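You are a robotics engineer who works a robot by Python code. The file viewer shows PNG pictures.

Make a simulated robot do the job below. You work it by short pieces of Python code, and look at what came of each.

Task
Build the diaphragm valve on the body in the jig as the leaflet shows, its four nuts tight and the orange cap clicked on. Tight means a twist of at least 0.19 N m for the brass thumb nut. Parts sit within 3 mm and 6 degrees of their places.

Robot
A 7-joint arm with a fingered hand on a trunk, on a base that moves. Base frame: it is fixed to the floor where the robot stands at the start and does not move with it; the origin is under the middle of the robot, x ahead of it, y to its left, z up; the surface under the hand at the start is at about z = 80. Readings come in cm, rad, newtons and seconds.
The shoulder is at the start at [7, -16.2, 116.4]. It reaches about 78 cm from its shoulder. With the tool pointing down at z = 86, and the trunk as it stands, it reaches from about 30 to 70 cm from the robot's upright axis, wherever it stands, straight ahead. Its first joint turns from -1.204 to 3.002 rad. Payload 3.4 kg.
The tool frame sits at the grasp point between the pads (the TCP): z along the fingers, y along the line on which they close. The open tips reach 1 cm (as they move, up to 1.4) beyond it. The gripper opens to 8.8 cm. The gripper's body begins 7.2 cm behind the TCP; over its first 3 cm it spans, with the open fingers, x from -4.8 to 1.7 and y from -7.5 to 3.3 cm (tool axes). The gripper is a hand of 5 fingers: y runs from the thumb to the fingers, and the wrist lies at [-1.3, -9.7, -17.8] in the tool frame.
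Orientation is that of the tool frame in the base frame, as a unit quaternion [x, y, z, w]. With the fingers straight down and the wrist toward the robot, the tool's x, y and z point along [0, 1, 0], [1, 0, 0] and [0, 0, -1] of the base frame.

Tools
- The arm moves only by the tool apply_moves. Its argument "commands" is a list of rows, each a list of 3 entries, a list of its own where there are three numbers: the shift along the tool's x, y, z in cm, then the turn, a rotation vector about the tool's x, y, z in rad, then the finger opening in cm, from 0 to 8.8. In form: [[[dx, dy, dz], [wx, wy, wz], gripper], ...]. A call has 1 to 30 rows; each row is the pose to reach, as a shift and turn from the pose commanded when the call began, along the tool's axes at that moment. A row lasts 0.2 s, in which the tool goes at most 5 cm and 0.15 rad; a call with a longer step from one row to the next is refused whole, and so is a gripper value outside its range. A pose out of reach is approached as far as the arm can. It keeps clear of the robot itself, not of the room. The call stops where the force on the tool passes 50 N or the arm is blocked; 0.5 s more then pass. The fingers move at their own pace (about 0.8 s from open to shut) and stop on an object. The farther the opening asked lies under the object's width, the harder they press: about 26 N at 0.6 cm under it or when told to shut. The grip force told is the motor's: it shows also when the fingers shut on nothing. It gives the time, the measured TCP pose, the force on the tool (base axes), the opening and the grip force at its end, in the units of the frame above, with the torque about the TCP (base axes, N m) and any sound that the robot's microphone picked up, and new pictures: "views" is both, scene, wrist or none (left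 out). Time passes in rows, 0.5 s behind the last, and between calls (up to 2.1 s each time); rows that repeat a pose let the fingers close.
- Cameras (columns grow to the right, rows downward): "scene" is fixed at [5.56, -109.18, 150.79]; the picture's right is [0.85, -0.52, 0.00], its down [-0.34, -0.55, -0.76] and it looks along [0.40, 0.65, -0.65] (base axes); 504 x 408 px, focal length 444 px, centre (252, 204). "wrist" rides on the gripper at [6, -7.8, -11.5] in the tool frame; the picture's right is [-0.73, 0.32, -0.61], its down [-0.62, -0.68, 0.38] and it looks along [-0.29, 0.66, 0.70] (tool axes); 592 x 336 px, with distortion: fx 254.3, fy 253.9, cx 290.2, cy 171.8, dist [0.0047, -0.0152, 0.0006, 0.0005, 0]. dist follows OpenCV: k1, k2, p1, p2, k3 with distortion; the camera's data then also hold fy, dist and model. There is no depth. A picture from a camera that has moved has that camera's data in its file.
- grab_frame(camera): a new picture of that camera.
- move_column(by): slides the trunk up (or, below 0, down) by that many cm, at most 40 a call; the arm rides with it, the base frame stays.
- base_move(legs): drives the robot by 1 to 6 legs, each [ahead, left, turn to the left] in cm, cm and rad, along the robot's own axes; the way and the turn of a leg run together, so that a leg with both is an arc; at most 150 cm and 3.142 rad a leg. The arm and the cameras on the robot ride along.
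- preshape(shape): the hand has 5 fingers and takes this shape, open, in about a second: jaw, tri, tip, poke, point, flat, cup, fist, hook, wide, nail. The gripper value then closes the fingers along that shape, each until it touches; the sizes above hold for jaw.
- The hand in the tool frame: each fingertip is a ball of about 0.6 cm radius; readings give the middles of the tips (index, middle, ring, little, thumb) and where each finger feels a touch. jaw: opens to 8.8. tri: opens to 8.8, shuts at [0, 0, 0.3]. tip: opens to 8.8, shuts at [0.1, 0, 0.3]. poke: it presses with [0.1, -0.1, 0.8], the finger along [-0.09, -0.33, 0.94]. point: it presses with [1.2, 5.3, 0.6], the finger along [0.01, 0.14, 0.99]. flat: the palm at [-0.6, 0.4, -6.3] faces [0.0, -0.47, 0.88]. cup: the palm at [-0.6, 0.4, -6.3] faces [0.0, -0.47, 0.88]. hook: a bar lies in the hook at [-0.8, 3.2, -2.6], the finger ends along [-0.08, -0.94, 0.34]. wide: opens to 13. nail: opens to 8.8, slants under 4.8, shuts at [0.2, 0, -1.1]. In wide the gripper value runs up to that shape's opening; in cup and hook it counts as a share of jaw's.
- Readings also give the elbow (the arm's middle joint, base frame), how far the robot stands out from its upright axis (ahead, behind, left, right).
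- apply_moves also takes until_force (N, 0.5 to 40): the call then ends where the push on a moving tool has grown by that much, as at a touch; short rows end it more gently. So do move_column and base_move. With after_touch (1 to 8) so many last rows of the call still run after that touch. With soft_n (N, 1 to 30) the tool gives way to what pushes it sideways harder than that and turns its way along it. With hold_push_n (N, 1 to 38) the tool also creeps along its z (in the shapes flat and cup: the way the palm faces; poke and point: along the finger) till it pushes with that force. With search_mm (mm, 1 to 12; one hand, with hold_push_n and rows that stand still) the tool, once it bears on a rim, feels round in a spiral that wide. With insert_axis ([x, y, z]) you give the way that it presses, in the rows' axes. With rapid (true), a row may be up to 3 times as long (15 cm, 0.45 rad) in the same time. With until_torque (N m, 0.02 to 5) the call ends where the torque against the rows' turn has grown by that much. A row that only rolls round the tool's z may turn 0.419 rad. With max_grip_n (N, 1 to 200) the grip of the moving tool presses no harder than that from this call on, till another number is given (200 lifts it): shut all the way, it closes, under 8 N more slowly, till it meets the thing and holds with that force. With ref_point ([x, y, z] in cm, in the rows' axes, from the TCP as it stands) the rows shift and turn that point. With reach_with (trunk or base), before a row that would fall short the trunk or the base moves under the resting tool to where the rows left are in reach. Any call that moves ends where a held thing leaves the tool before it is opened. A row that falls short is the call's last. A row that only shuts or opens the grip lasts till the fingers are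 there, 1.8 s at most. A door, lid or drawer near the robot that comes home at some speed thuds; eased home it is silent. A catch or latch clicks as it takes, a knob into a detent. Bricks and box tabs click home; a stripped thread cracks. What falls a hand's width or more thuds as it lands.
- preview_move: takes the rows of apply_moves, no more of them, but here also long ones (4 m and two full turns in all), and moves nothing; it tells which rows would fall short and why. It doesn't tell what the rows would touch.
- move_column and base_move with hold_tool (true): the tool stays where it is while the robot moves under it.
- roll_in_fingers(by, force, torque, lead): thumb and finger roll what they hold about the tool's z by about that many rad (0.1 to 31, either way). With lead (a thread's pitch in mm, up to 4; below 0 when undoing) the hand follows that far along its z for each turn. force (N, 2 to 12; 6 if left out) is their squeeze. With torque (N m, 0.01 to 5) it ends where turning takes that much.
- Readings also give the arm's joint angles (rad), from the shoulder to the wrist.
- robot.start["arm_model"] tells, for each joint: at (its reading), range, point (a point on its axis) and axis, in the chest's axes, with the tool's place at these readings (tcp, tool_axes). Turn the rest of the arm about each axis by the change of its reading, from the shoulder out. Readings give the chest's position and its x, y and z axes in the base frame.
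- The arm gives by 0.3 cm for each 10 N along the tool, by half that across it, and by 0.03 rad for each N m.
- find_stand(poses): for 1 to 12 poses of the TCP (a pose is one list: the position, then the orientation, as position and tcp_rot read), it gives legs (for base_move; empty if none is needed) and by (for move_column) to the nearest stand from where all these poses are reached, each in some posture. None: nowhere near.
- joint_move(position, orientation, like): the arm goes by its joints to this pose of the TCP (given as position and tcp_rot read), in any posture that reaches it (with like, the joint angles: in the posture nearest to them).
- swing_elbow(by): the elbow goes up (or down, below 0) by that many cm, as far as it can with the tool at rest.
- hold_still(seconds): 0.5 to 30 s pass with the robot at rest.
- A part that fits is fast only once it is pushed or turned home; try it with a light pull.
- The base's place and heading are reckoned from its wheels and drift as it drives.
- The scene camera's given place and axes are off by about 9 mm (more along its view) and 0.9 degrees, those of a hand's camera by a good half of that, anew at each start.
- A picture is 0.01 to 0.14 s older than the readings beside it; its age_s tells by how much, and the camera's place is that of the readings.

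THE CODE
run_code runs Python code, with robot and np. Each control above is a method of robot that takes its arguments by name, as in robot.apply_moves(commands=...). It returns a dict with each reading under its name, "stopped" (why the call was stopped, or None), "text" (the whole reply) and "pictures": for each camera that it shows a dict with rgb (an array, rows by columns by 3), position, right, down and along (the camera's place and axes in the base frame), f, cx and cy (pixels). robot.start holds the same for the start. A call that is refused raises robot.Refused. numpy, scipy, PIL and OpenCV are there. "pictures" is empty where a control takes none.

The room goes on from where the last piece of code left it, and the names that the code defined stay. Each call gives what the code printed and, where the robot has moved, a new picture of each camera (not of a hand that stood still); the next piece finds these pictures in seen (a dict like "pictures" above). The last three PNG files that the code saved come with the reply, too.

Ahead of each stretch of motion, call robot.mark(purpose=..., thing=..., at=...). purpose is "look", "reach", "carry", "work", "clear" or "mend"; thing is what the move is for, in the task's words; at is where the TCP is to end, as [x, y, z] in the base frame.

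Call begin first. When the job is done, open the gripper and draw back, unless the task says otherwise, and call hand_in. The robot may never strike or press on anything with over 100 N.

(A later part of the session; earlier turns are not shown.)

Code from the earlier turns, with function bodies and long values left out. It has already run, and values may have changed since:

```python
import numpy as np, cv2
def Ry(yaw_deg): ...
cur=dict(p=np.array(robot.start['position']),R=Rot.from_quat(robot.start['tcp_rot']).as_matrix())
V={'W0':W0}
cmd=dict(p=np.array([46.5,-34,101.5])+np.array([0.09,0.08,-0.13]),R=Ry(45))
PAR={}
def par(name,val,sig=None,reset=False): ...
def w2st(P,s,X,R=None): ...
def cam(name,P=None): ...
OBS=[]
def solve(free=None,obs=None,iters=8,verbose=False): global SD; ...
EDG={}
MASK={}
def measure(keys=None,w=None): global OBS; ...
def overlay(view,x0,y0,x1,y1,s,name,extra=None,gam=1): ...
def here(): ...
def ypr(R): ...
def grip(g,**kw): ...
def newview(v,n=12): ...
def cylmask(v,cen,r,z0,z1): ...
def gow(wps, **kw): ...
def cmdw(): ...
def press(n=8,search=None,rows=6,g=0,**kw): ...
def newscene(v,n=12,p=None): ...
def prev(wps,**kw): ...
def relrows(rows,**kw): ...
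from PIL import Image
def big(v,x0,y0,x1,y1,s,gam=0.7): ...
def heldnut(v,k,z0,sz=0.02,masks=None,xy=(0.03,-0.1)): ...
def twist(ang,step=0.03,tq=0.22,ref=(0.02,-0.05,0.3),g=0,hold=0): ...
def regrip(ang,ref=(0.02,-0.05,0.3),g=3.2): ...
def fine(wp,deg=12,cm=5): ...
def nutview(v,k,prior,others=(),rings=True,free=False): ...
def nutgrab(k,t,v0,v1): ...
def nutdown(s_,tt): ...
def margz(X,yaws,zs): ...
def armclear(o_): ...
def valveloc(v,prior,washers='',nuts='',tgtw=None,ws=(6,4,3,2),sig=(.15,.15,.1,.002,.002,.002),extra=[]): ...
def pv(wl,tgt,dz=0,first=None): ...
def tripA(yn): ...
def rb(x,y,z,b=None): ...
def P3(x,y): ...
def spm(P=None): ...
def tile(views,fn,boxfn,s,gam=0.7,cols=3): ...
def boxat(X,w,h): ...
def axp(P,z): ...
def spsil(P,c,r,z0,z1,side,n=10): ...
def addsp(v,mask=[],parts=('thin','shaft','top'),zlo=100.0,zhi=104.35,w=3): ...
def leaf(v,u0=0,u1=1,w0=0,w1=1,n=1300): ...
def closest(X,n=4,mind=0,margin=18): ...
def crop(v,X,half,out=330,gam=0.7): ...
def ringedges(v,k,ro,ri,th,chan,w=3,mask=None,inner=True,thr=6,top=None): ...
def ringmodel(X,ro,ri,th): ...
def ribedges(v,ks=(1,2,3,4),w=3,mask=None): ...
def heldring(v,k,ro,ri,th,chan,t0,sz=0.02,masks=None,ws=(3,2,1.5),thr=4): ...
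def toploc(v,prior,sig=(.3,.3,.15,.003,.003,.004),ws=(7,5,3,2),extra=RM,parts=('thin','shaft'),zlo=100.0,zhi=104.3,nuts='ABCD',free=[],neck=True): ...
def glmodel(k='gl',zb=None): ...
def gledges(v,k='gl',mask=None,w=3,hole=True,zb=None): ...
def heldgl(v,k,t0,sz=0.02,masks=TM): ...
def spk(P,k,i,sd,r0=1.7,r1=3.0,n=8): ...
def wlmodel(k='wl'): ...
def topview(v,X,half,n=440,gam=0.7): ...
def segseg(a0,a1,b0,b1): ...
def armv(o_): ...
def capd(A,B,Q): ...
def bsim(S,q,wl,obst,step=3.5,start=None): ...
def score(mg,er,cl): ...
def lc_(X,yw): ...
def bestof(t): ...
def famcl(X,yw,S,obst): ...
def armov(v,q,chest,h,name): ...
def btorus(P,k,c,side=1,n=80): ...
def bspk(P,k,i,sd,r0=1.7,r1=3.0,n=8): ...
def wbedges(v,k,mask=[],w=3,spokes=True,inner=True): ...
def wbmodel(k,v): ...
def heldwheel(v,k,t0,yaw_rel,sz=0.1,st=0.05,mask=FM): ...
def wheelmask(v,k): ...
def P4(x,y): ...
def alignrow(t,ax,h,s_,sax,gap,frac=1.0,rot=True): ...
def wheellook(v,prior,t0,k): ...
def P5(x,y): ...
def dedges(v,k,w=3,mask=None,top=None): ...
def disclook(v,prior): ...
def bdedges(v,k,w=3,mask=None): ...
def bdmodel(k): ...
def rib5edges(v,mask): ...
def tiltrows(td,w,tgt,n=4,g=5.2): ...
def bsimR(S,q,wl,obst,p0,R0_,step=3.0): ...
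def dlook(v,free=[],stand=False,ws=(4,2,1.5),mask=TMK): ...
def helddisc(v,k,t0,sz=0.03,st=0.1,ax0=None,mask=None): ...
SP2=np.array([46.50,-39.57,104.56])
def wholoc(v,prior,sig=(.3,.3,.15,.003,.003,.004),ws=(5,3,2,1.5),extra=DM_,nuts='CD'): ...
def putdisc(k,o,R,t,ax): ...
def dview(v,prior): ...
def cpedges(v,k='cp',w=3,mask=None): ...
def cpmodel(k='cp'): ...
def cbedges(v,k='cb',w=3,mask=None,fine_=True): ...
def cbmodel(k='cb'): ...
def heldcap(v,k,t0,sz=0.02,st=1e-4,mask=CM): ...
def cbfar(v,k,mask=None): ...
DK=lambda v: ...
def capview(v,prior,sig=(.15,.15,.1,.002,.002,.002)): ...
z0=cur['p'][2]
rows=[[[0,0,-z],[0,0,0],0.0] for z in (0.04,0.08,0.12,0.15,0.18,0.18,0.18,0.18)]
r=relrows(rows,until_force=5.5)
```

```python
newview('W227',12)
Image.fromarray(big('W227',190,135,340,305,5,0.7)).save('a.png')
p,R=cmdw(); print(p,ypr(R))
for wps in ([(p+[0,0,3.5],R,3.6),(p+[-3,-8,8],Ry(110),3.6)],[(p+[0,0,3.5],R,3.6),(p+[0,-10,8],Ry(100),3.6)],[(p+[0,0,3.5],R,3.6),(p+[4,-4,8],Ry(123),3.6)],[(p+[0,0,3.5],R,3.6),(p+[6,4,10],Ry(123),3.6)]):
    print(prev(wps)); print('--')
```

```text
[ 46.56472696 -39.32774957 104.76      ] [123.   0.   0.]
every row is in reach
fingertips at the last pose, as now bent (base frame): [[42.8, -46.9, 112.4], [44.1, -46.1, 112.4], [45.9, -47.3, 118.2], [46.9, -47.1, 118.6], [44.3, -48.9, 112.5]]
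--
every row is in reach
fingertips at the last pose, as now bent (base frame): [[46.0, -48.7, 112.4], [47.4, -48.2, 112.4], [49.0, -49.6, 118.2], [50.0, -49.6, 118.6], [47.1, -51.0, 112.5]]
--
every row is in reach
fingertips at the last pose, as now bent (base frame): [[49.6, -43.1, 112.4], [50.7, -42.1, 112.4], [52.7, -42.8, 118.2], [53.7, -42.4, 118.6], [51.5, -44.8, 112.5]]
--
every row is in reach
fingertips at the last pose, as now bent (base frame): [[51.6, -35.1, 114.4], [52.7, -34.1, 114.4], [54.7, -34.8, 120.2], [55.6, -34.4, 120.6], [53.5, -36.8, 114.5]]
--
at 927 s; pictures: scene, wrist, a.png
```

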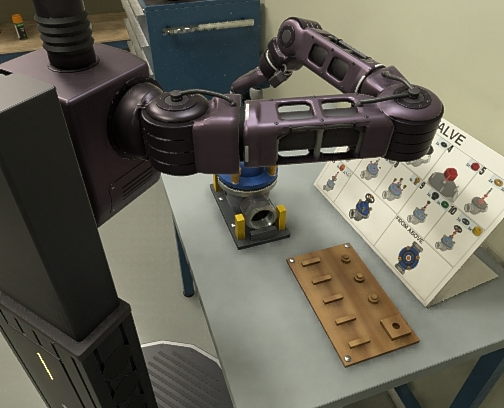

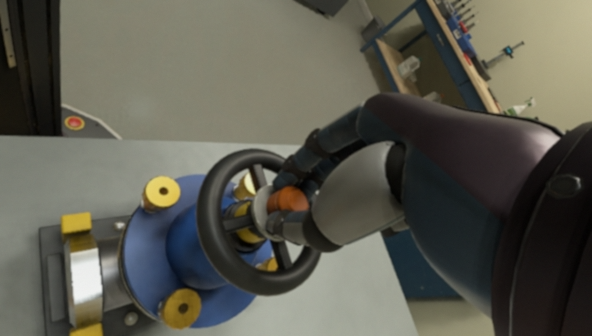

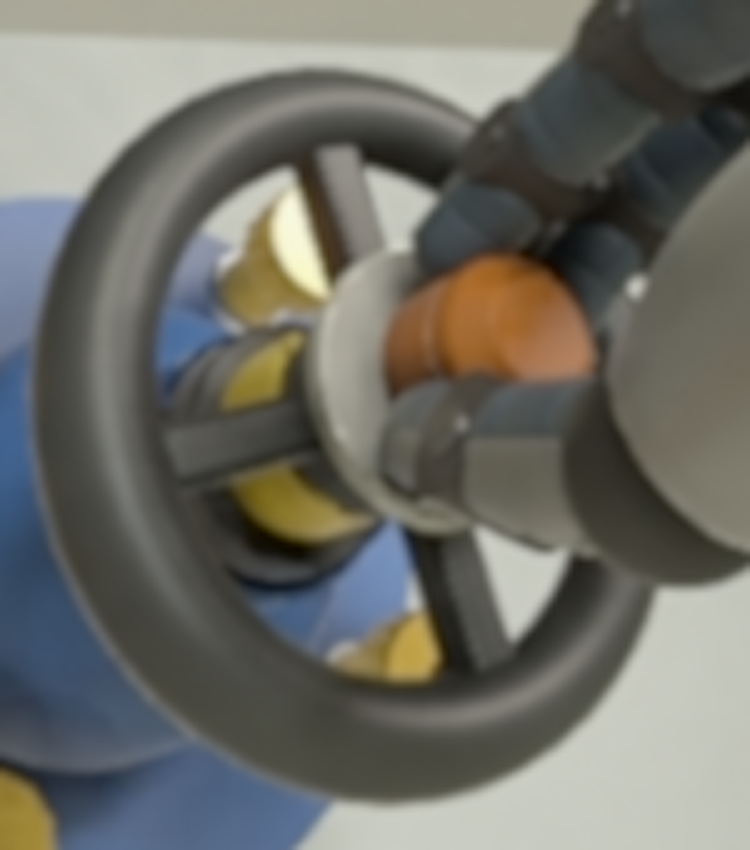

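```python
robot.mark(purpose='clear',thing='orange cap',at=[float(x) for x in (cmd['p']+[0,0,3.5]).round(2)])
r=grip(3.1); print(r['fingertips'],r['touch'])
if r['grip_width']>2.7:
    rows=[[[0,0,-z],[0,0,0],g] for z,g in ((0.3,3.1),(0.9,3.2),(1.8,3.4),(2.8,3.6),(3.5,3.6))]
    r=relrows(rows); print(r['fingertips'],r['touch'])
newview('W228',12)
Image.fromarray(big('W228',170,135,340,305,5,0.7)).save('a.png')
```

```text
t 928.5 p [46.75, -39.74, 104.69] ypr [123.24  -0.14   0.08] F [0.1, -0.2, -0.1] M [0.04, 0.0, 0.01] g 3.07 0.1 stop None
    mean force : [0.27, -0.02, -0.41]
    joints allow a turn about the tool's z of : [0.698, -2.269]
Traceback (most recent call last):
  File "code408", line 2, in <module>
    r=grip(3.1); print(r['fingertips'],r['touch'])
                                       ~^^^^^^^^^
KeyError: 'touch'
at 928 s; pictures: scene, wrist
```

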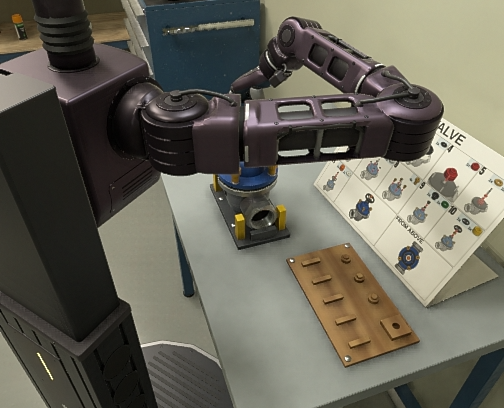

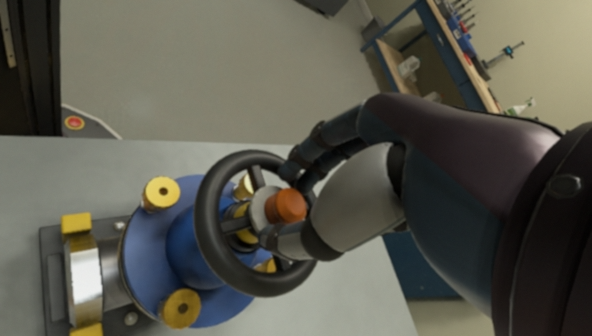

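```python
newview('W228',12)
rows=[[[0,0,-z],[0,0,0],g] for z,g in ((0.3,3.1),(0.9,3.1),(1.8,3.1),(2.8,3.1),(3.5,3.1))]
r=relrows(rows); print(r['fingertips'],r.get('touch'))
newview('W229',12)
Image.fromarray(np.hstack([big('W228',185,135,335,305,5,0.7),big('W229',185,135,335,305,5,0.7)])).save('a.png')
```

```text
t 929.9 p [46.77, -39.83, 108.23] ypr [123.24  -0.14   0.08] F [-0.8, 0.1, 0.4] M [-0.01, 0.02, 0.01] g 3.07 0.1 stop None
    joints allow a turn about the tool's z of : [0.873, -1.396]
[[0.81, 2.11, 0.33], [-0.74, 2.22, 0.32], [-2.14, -0.57, -4.75], [-2.94, -0.77, -5.18], [0.01, -2.2, 0.34]] None
at 930 s; pictures: scene, wrist, a.png
```

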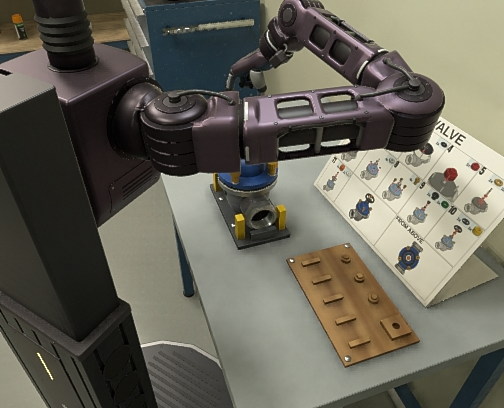

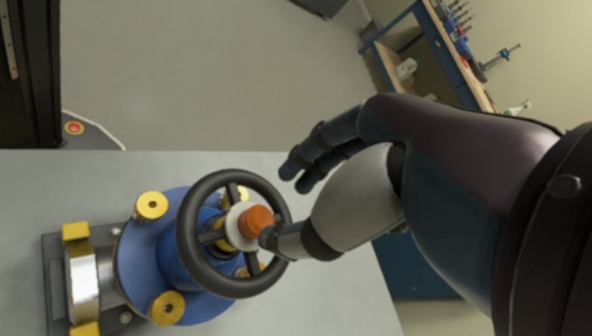

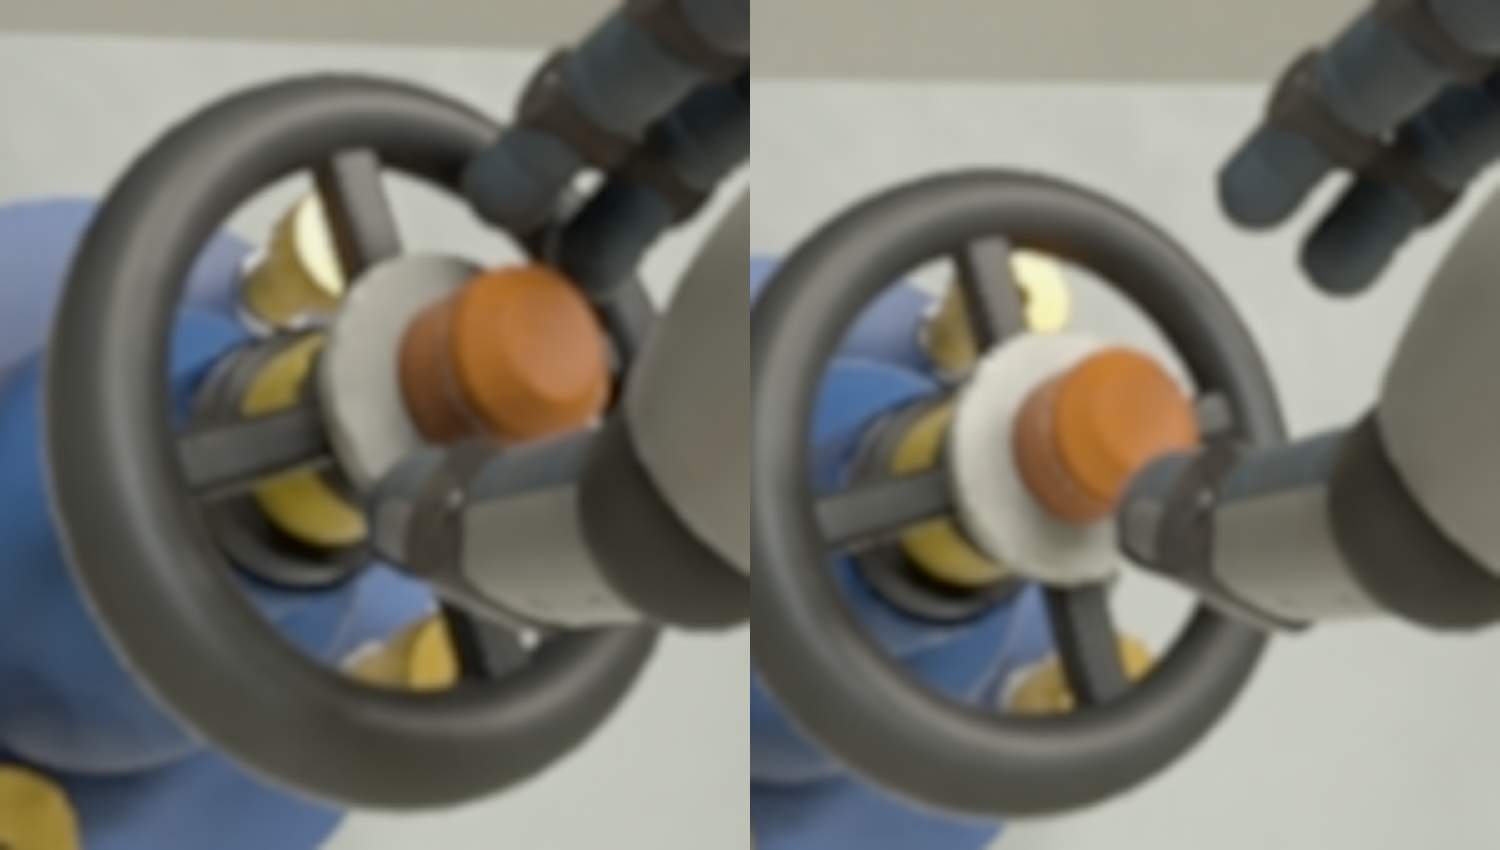

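```python
v='W229'
capm=[cylmask(v,SP2,1.2,103.7,105.6)]
o,R=wholoc(v,PAR['v_W225'].copy(),extra=DK(v)+capm)
print(o,ypr(R))
par('wf',PAR['wo'].copy(),[.2,.2,.2,.05,.05,.2],reset=True)
OBS[:]=[o_ for o_ in OBS if not (o_['view']==v and o_['tag'].startswith('wo_'))]
for k_ in [k_ for k_ in EDG if k_[0]==v and k_[1].startswith('wo_')]: del EDG[k_]
wbedges(v,'wf',mask=DK(v)+capm); EDG[(v,'wf_h')]['thr']=999
for w in (4,3,2): 
    measure(lambda q:q[0]==v and q[1].startswith('wf_'),w=w); solve(free=['wf'])
print(PAR['wf'],np.degrees(PAR['wf'][3:]))
overlay(v,160,155,310,310,5,'t.png',extra=wbmodel('wf',v)+ringmodel([SP2[0],SP2[1],103.71],1.78,0.52,0.41),gam=0.8)
Image.fromarray(np.hstack([big(v,160,155,310,310,5,0.8),np.array(Image.open('t.png'))])).save('a.png')
```

```text
fit: n 179 median|r| 0.117
fit: n 180 median|r| 0.103
fit: n 256 median|r| 0.127
fit: n 252 median|r| 0.124
v_W229 [-0.0147  0.1628  0.0018 -0.0067 -0.0007  0.0025] +- [0.02  0.021 0.013 0.001 0.001 0.001]
[ 46.31296407 -39.48993375 108.06461993] [123.18   0.22   0.11]
fit: n 143 median|r| 0.174
fit: n 138 median|r| 0.169
fit: n 146 median|r| 0.169
[ 46.5044092  -39.57780622 103.33305633  -0.00898644  -0.00499142  -0.16910625] [-0.5148852  -0.28598719 -9.68907469]
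at 930 s; pictures: t.png, a.png
```

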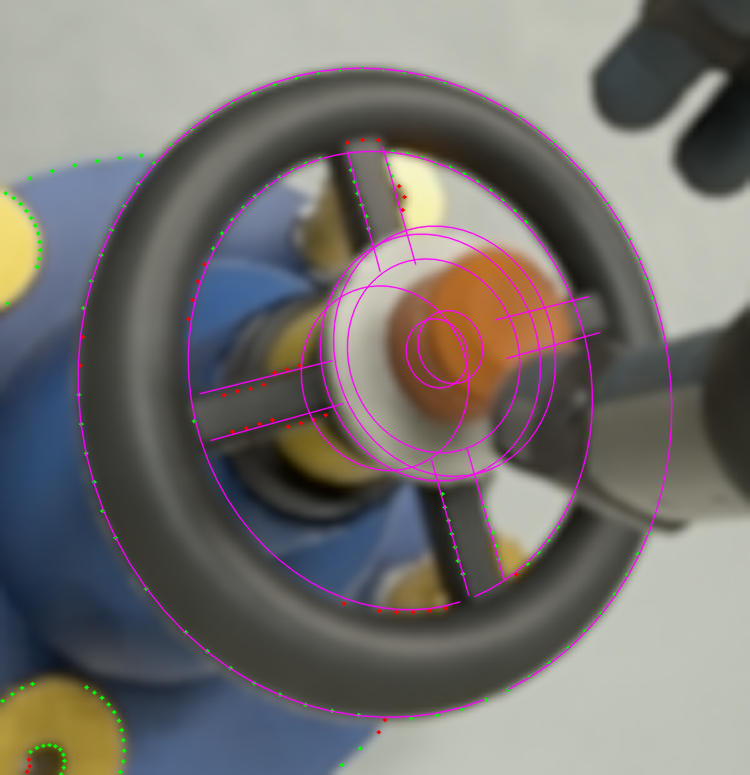

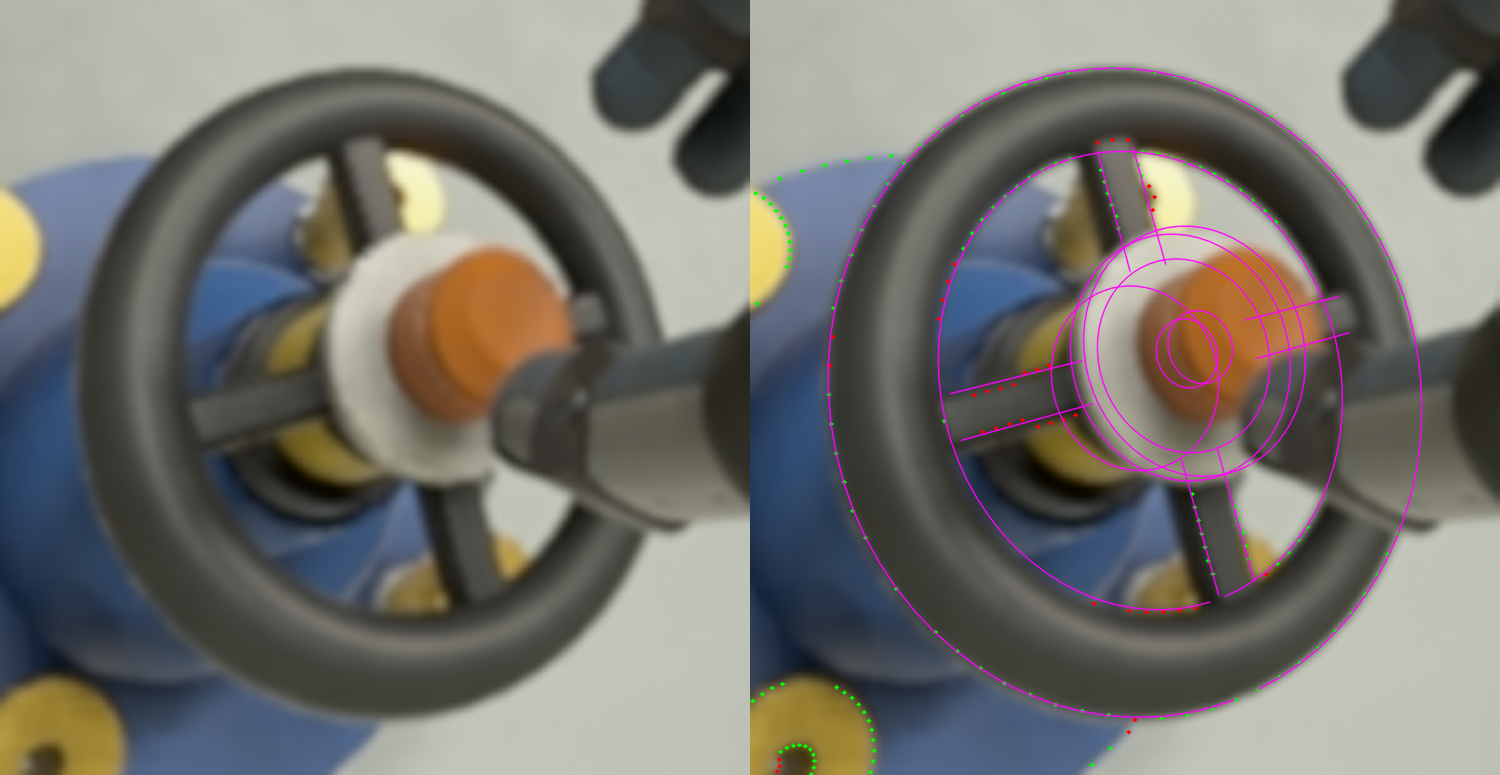

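```python
for v in ('W229','W228'):
    capm=[cylmask(v,SP2,1.2,103.7,105.6)]
    if v=='W228':
        o,R=wholoc(v,PAR['v_W229'].copy(),extra=DK(v)+capm)
    par('cf',[SP2[0],SP2[1],103.71,0,0,0],[.3,.3,.3,.05,.05,1e-4],reset=True)
    th=[np.array([[255,222],[300,218],[340,260],[255,262]])] if v=='W229' else [np.array([[255,224],[310,218],[340,260],[255,262]])]
    m0=MASK[v]; MASK[v]=th
    cbedges(v,'cf'); cbfar(v,'cf')
    for w in (3,2,1.5):
        measure(lambda q:q[0]==v and q[1].startswith('cf_'),w=w); solve(free=['cf'],obs=[o_ for o_ in OBS if o_['view']==v])
    MASK[v]=m0
    print(v,PAR['cf'][:3].round(2),np.degrees(PAR['cf'][3:5]).round(1))
    x0,y0=(215,190) if v=='W229' else (245,175)
    overlay(v,x0,y0,x0+70,y0+70,9,'t_%s.png'%v,extra=cbmodel('cf')+ringmodel([SP2[0],SP2[1],103.71],1.78,0.52,0.41)[:1],gam=0.8)
    OBS[:]=[o_ for o_ in OBS if not o_['tag'].startswith('cf_')]
Image.fromarray(np.hstack([np.array(Image.open('t_%s.png'%v)) for v in ('W229','W228')])).save('a.png')
```

```text
fit: n 46 median|r| 0.145
fit: n 46 median|r| 0.152
fit: n 46 median|r| 0.15
W229 [ 46.55 -39.37 103.52] [ 0.9 -0.5]
fit: n 168 median|r| 0.192
fit: n 167 median|r| 0.142
fit: n 231 median|r| 0.179
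fit: n 230 median|r| 0.18
v_W228 [-0.1072  0.0539 -0.1393 -0.0081 -0.0006  0.003 ] +- [0.016 0.015 0.011 0.001 0.001 0.001]
fit: n 47 median|r| 0.157
fit: n 46 median|r| 0.124
fit: n 45 median|r| 0.128
W228 [ 46.51 -39.44 103.7 ] [2.1 0.9]
at 930 s; pictures: t_W229.png, t_W228.png, a.png
```

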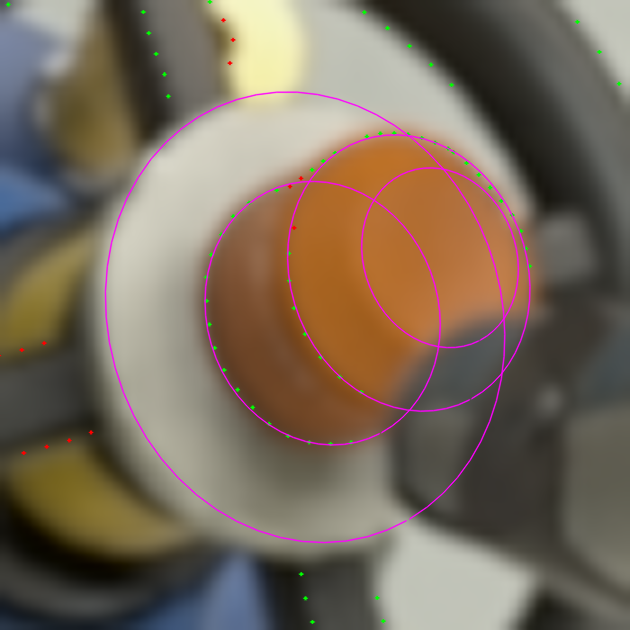

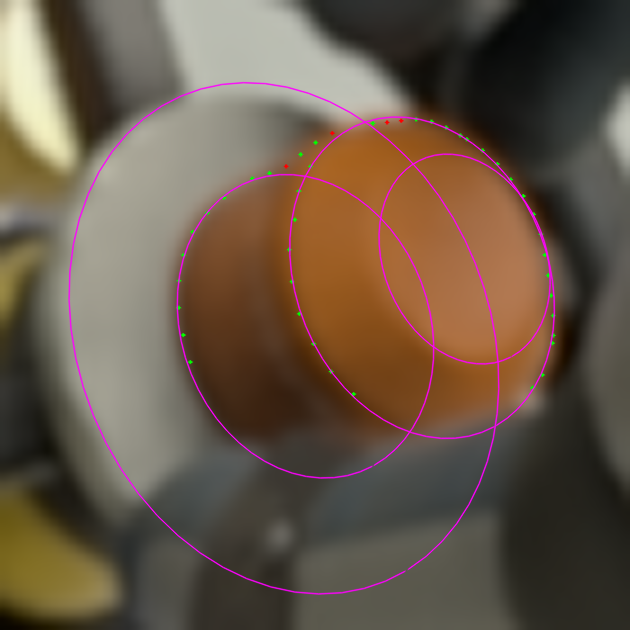

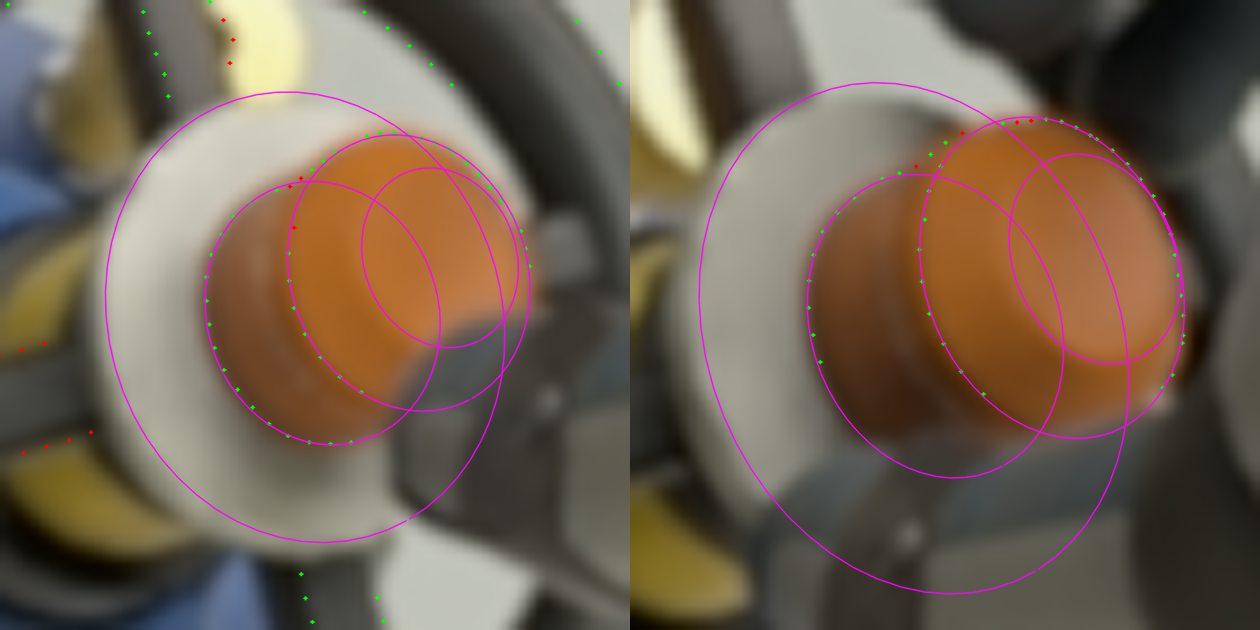

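```python
p,R=cmdw(); print(p)
for tgt,y in (([44,-47,122],123),([42,-50,120],110),([46,-52,120],110),([46,-48,122],115)):
    print(tgt,y,prev([(p+[0,0,3],R,4),(np.array(tgt,float),Ry(y),8)])); print('--')
```

```text
[ 46.56472696 -39.32774957 108.26      ]
[44, -47, 122] 123 every row is in reach
fingertips at the last pose, as now bent (base frame): [[42.4, -46.1, 121.6], [43.6, -45.2, 121.6], [46.3, -46.7, 126.6], [47.1, -46.3, 127.1], [45.5, -49.2, 121.6]]
--
[42, -50, 120] 110 every row is in reach
fingertips at the last pose, as now bent (base frame): [[40.8, -48.7, 119.6], [42.2, -48.1, 119.6], [44.4, -50.2, 124.6], [45.3, -50.0, 125.1], [43.0, -52.5, 119.6]]
--
[46, -52, 120] 110 every row is in reach
fingertips at the last pose, as now bent (base frame): [[44.8, -50.7, 119.6], [46.2, -50.1, 119.6], [48.5, -52.2, 124.6], [49.3, -52.0, 125.1], [47.0, -54.4, 119.6]]
--
[46, -48, 122] 115 every row is in reach
fingertips at the last pose, as now bent (base frame): [[44.6, -46.8, 121.6], [46.0, -46.1, 121.6], [48.4, -48.0, 126.6], [49.3, -47.7, 127.1], [47.2, -50.4, 121.6]]
--
at 930 s; pictures: scene, wrist
```

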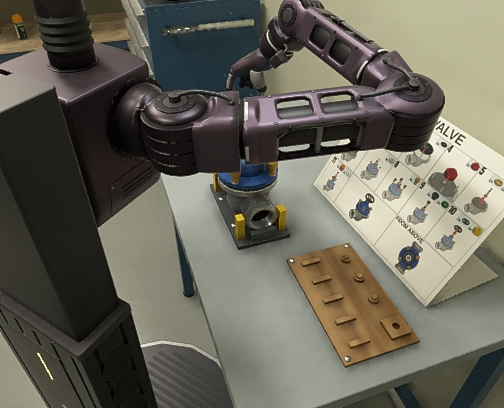

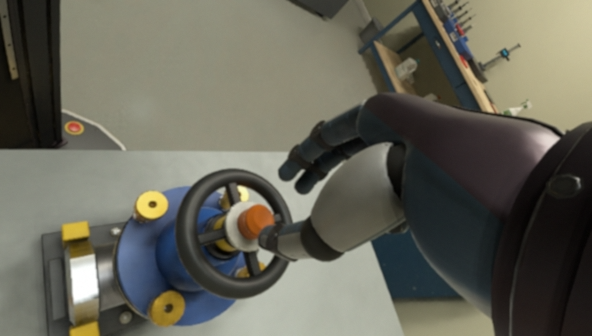

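```python
tgt=np.array([46.5,-51,121.]); Xs,_=w2st(PAR,cur['stand'],tgt,Ry(118))
robot.mark(purpose='clear',thing='finished valve',at=[float(x) for x in Xs.round(1)])
r=gow([(p+[0,-0.5,2.5],R,4.5),(tgt,Ry(118),8.8)],v=3.0)
print(r['text'])
newview('W230',12); newscene('S230',12)
Image.fromarray(big('W230',60,150,340,336,4,0.8)).save('a.png')
Image.fromarray(big('S230',170,90,504,400,3,0.9)).save('b.png')
```

```text
t 932.6 p [46.73, -51.36, 120.87] ypr [118.38  -0.06   0.22] F [0.4, -0.4, -1.0] M [0.0, -0.03, 0.0] g 8.34 0.0 stop None
    joints allow a turn about the tool's z of : [1.047, -0.175]
time: 932.6
position: [46.73, -51.36, 120.87]
tcp_rot: [-0.245, 0.969, 0.0, -0.002]
wrist_force: [0.4, -0.4, -1.0]
moment: [0.0, -0.03, 0.0]
grip_width: 8.34
grasp_force: 0.0
shape: tri
fingertips: [[0.61, 4.91, 0.18], [-0.7, 4.99, 0.41], [-2.14, -0.57, -4.75], [-2.94, -0.77, -5.18], [0.02, -5.03, 0.11]]
joint angles: [2.843, 1.223, -2.264, 2.061, 2.606, -1.408, -0.771]
elbow: [42.61, -81.76, 129.81]
joints allow a turn about the tool's z of: [1.047, -0.175]
trunk travel left (down, up): [-67.0, 27.0]
robot x, y, heading: [11.31, -47.9, 0.475]
stands out: [36.6, 26.1, 26.1, 52.0]
chest position: [11.19, -48.07, 118.14]
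chest axes: [[0.8869, 0.462, -0.0001], [-0.462, 0.8869, 0.0021], [0.0011, -0.0018, 1.0]]
at 933 s; pictures: scene, wrist, a.png, b.png
```

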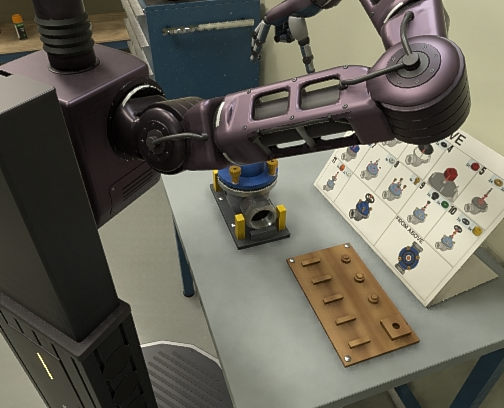

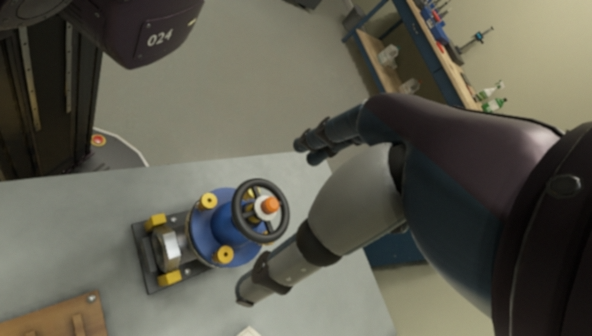

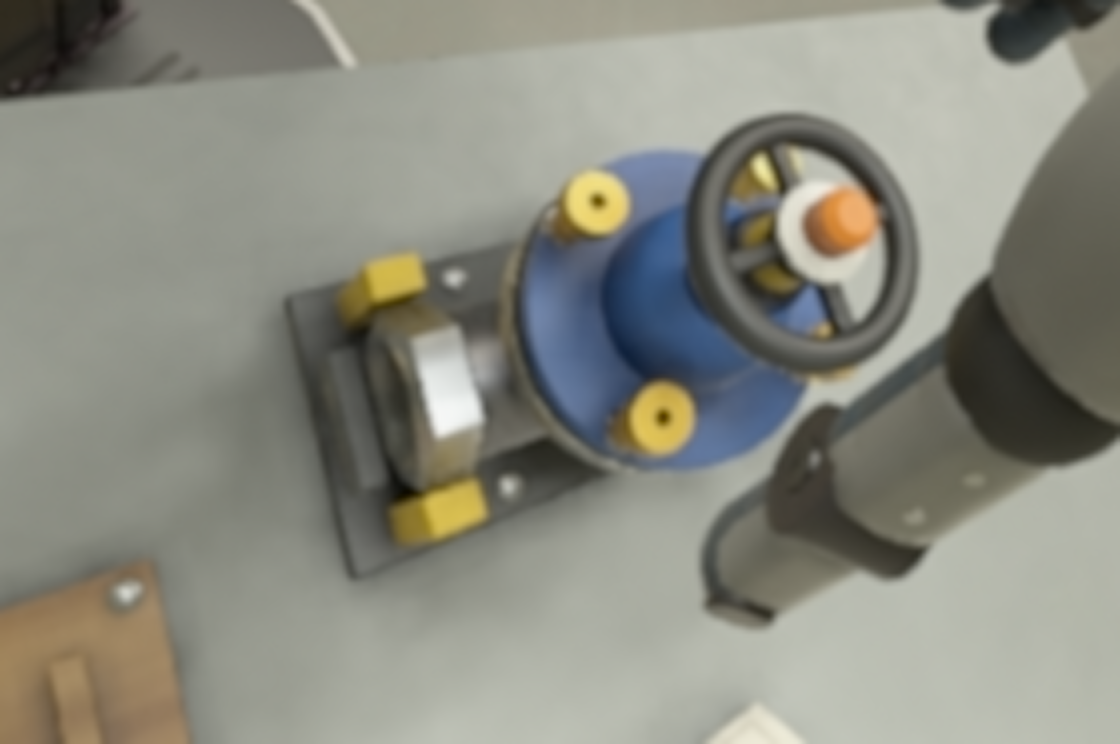

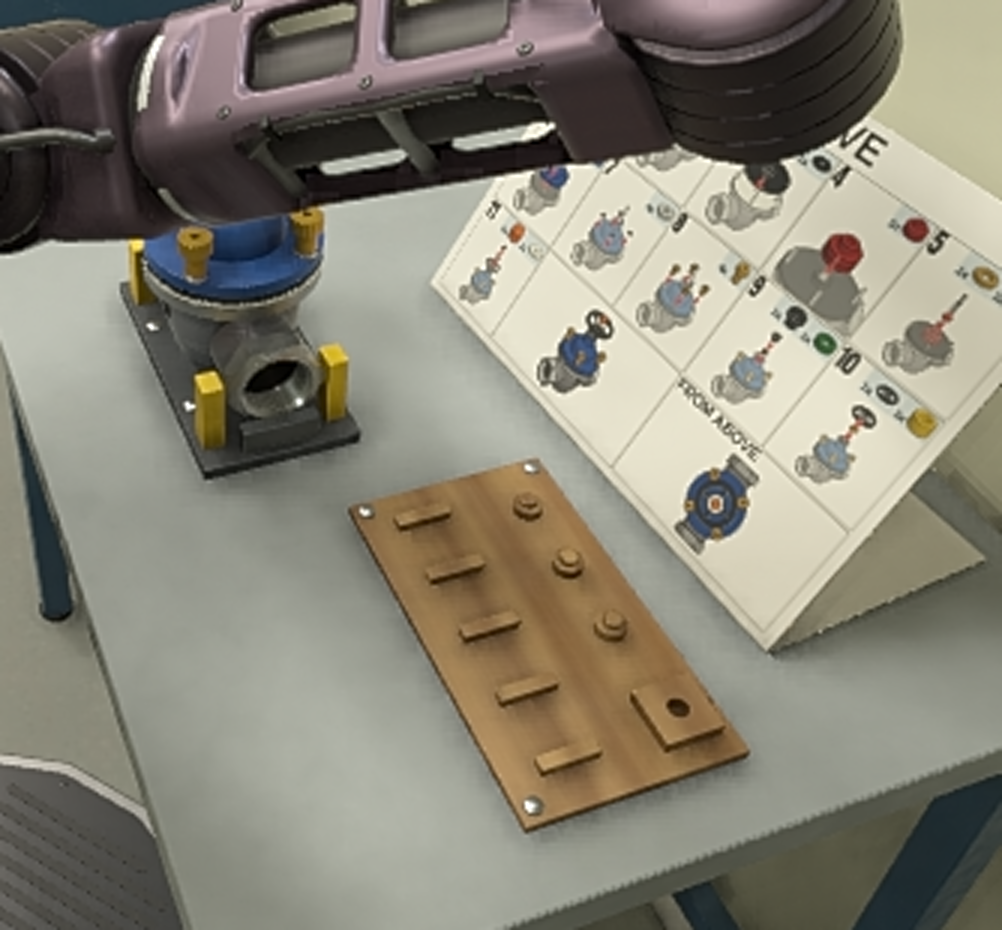

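```python
a=robot.start['pictures']['scene']['rgb']; b=np.clip(V['S230']['rgb'],0,255).astype(np.uint8)
d=np.clip(np.abs(a.astype(float)-b).max(2)*3,0,255).astype(np.uint8)
Image.fromarray(np.hstack([a,b,np.dstack([d]*3)])).save('a.png')
```

```text
at 933 s; pictures: a.png
```

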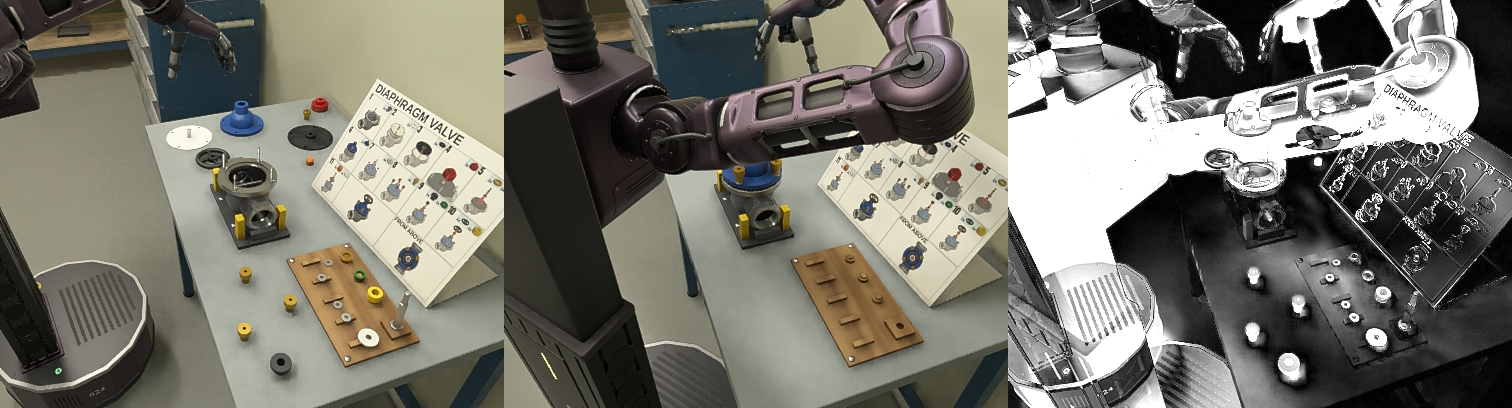

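```python
def shift(a,b,box):
    x0,y0,x1,y1=box
    A=cv2.cvtColor(a.astype(np.uint8),cv2.COLOR_RGB2GRAY).astype(np.float32); B=cv2.cvtColor(np.clip(b,0,255).astype(np.uint8),cv2.COLOR_RGB2GRAY).astype(np.float32)
    T=cv2.resize(A[y0:y1,x0:x1],None,fx=4,fy=4,interpolation=cv2.INTER_CUBIC); S=cv2.resize(B[y0-8:y1+8,x0-8:x1+8],None,fx=4,fy=4,interpolation=cv2.INTER_CUBIC)
    m=cv2.matchTemplate(S,T,cv2.TM_CCOEFF_NORMED); j,i=np.unravel_index(m.argmax(),m.shape)
    return (i/4-8,j/4-8,round(float(m.max()),2))
boxes=[(318,170,342,196),(345,192,378,224),(392,238,425,275),(430,222,462,256)]
sv=[k for k in V if k.startswith('S') and V[k]['rgb'].shape[:2]==(408,504)]
last=None
for k in sv:
    s=[shift(a,V[k]['rgb'],bx) for bx in boxes]
    print(k,s)
```

```text
S0 [(np.float64(0.0), np.float64(0.0), 1.0), (np.float64(0.0), np.float64(0.0), 1.0), (np.float64(0.0), np.float64(0.0), 1.0), (np.float64(0.0), np.float64(0.0), 1.0)]
S39 [(np.float64(0.0), np.float64(0.0), 0.98), (np.float64(0.0), np.float64(0.0), 0.99), (np.float64(0.0), np.float64(0.0), 1.0), (np.float64(0.0), np.float64(0.0), 1.0)]
S40 [(np.float64(0.0), np.float64(0.0), 0.98), (np.float64(0.0), np.float64(0.0), 0.99), (np.float64(0.0), np.float64(0.0), 1.0), (np.float64(0.0), np.float64(0.0), 1.0)]
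S41 [(np.float64(0.0), np.float64(0.0), 0.98), (np.float64(0.0), np.float64(0.0), 0.99), (np.float64(0.0), np.float64(0.0), 1.0), (np.float64(0.0), np.float64(0.0), 1.0)]
S42 [(np.float64(0.0), np.float64(0.0), 0.97), (np.float64(0.0), np.float64(0.0), 1.0), (np.float64(0.0), np.float64(0.0), 1.0), (np.float64(0.0), np.float64(0.0), 1.0)]
S43 [(np.float64(7.25), np.float64(-8.0), 0.33), (np.float64(0.0), np.float64(0.0), 0.32), (np.float64(0.0), np.float64(0.0), 0.98), (np.float64(0.0), np.float64(0.0), 1.0)]
S46 [(np.float64(0.0), np.float64(0.0), 0.98), (np.float64(0.0), np.float64(0.0), 0.99), (np.float64(0.0), np.float64(0.0), 1.0), (np.float64(0.0), np.float64(0.0), 1.0)]
S50 [(np.float64(0.0), np.float64(0.0), 0.99), (np.float64(0.0), np.float64(0.0), 1.0), (np.float64(0.0), np.float64(0.0), 1.0), (np.float64(0.0), np.float64(0.0), 1.0)]
S58 [(np.float64(0.0), np.float64(0.0), 0.99), (np.float64(0.0), np.float64(0.0), 1.0), (np.float64(0.0), np.float64(0.0), 1.0), (np.float64(0.0), np.float64(0.0), 1.0)]
S59 [(np.float64(0.0), np.float64(0.0), 0.99), (np.float64(0.0), np.float64(0.0), 1.0), (np.float64(0.0), np.float64(0.0), 1.0), (np.float64(0.0), np.float64(0.0), 0.98)]
S60 [(np.float64(-5.0), np.float64(3.75), 0.17), (np.float64(-7.75), np.float64(-6.0), 0.37), (np.float64(0.0), np.float64(0.0), 0.98), (np.float64(0.0), np.float64(0.0), 1.0)]
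S63 [(np.float64(2.5), np.float64(-3.5), 0.19), (np.float64(0.25), np.float64(0.25), 0.4), (np.float64(0.0), np.float64(0.0), 0.98), (np.float64(0.0), np.float64(0.0), 1.0)]
S64 [(np.float64(0.0), np.float64(0.0), 0.99), (np.float64(0.0), np.float64(0.0), 1.0), (np.float64(0.0), np.float64(0.0), 1.0), (np.float64(0.0), np.float64(0.0), 0.99)]
S79 [(np.float64(-6.25), np.float64(8.0), 0.28), (np.float64(1.5), np.float64(-1.0), 0.97), (np.float64(0.25), np.float64(-0.75), 0.98), (np.float64(0.25), np.float64(-0.25), 0.97)]
S88 [(np.float64(-8.0), np.float64(-6.5), 0.08), (np.float64(7.5), np.float64(8.0), 0.32), (np.float64(0.5), np.float64(-0.5), 0.37), (np.float64(0.25), np.float64(-0.25), 0.98)]
S93 [(np.float64(2.0), np.float64(-1.0), 0.98), (np.float64(1.5), np.float64(-1.0), 0.98), (np.float64(0.25), np.float64(-0.75), 0.99), (np.float64(0.25), np.float64(-0.25), 0.96)]
S94 [(np.float64(2.0), np.float64(-1.0), 0.98), (np.float64(1.5), np.float64(-1.0), 0.98), (np.float64(0.25), np.float64(-0.75), 0.99), (np.float64(0.25), np.float64(-0.25), 0.96)]
S131 [(np.float64(2.0), np.float64(-1.0), 0.98), (np.float64(1.5), np.float64(-1.0), 0.98), (np.float64(0.25), np.float64(-0.75), 0.99), (np.float64(0.25), np.float64(-0.25), 0.98)]
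S139 [(np.float64(2.0), np.float64(-1.0), 0.98), (np.float64(1.5), np.float64(-1.0), 0.98), (np.float64(0.25), np.float64(-0.75), 0.99), (np.float64(0.25), np.float64(-0.25), 0.98)]
S140 [(np.float64(2.0), np.float64(-1.0), 0.98), (np.float64(1.5), np.float64(-1.0), 0.98), (np.float64(0.25), np.float64(-0.75), 0.99), (np.float64(0.25), np.float64(-0.25), 0.98)]
S141 [(np.float64(2.0), np.float64(-1.0), 0.98), (np.float64(1.5), np.float64(-1.0), 0.98), (np.float64(0.25), np.float64(-0.75), 0.99), (np.float64(0.25), np.float64(-0.25), 0.98)]
S142 [(np.float64(2.0), np.float64(-1.0), 0.98), (np.float64(1.5), np.float64(-1.0), 0.98), (np.float64(0.25), np.float64(-0.75), 0.99), (np.float64(0.25), np.float64(-0.25), 0.98)]
S143 [(np.float64(2.0), np.float64(-1.0), 0.98), (np.float64(1.5), np.float64(-1.0), 0.98), (np.float64(0.25), np.float64(-0.75), 0.98), (np.float64(0.25), np.float64(-0.25), 0.98)]
S147 [(np.float64(2.0), np.float64(-1.0), 0.98), (np.float64(1.5), np.float64(-1.0), 0.98), (np.float64(0.25), np.float64(-0.75), 0.99), (np.float64(0.25), np.float64(-0.25), 0.98)]
S159 [(np.float64(2.0), np.float64(-1.0), 0.98), (np.float64(1.5), np.float64(-1.0), 0.98), (np.float64(0.25), np.float64(-0.75), 0.98), (np.float64(0.25), np.float64(-0.25), 0.98)]
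S168 [(np.float64(2.0), np.float64(-1.0), 0.98), (np.float64(1.5), np.float64(-1.0), 0.98), (np.float64(0.25), np.float64(-0.75), 0.98), (np.float64(0.25), np.float64(-0.25), 0.98)]
S175 [(np.float64(2.0), np.float64(-1.0), 0.98), (np.float64(1.5), np.float64(-1.0), 0.98), (np.float64(0.25), np.float64(-0.75), 0.98), (np.float64(0.25), np.float64(-0.25), 0.98)]
S196 [(np.float64(2.0), np.float64(-1.0), 0.98), (np.float64(1.5), np.float64(-1.0), 0.98), (np.float64(0.25), np.float64(-0.75), 0.99), (np.float64(0.25), np.float64(-0.25), 0.97)]
S209 [(np.float64(2.0), np.float64(-1.0), 0.98), (np.float64(1.5), np.float64(-1.0), 0.98), (np.float64(0.25), np.float64(-0.75), 0.99), (np.float64(0.25), np.float64(-0.25), 0.98)]
S221 [(np.float64(2.0), np.float64(-1.0), 0.93), (np.float64(1.5), np.float64(-1.0), 0.95), (np.float64(0.25), np.float64(-0.75), 0.98), (np.float64(0.25), np.float64(-0.25), 0.98)]
S230 [(np.float64(2.0), np.float64(-1.0), 0.98), (np.float64(1.5), np.float64(-1.0), 0.98), (np.float64(0.25), np.float64(-0.75), 0.99), (np.float64(0.25), np.float64(-0.25), 0.98)]
at 933 s; pictures: none, as the robot has not moved
```

```python
Image.fromarray(np.hstack([np.clip(V[k]['rgb'],0,255).astype(np.uint8) for k in ('S64','S79','S93')])).save('a.png')
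b=V['S230']['rgb']
for bx in [(232,228,292,250),(284,250,305,272),(338,345,365,368),(335,238,360,256)]: print(shift(a,b,bx))
c=cam('S230'); print(np.linalg.norm(c['position']-np.array([65.2,-39.9,82]))/444*2.3)
```

```text
(np.float64(0.0), np.float64(0.0), 0.98)
(np.float64(0.0), np.float64(0.0), 0.93)
(np.float64(0.0), np.float64(0.0), 0.98)
(np.float64(0.0), np.float64(0.0), 0.85)
0.5890913089762678
at 933 s; pictures: a.png
```

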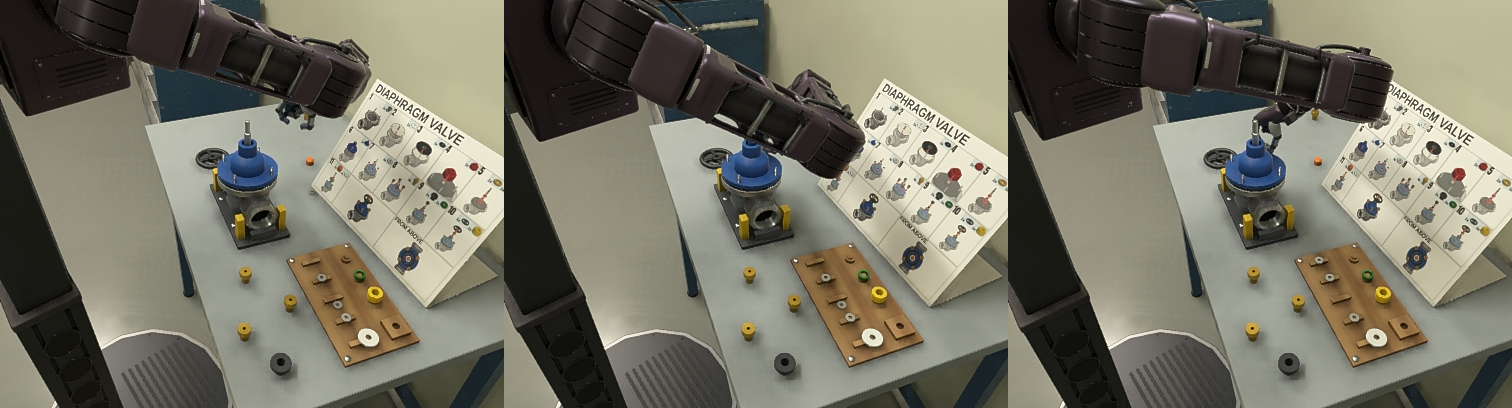

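Request:
hand_in()

```text
Handed in.
```

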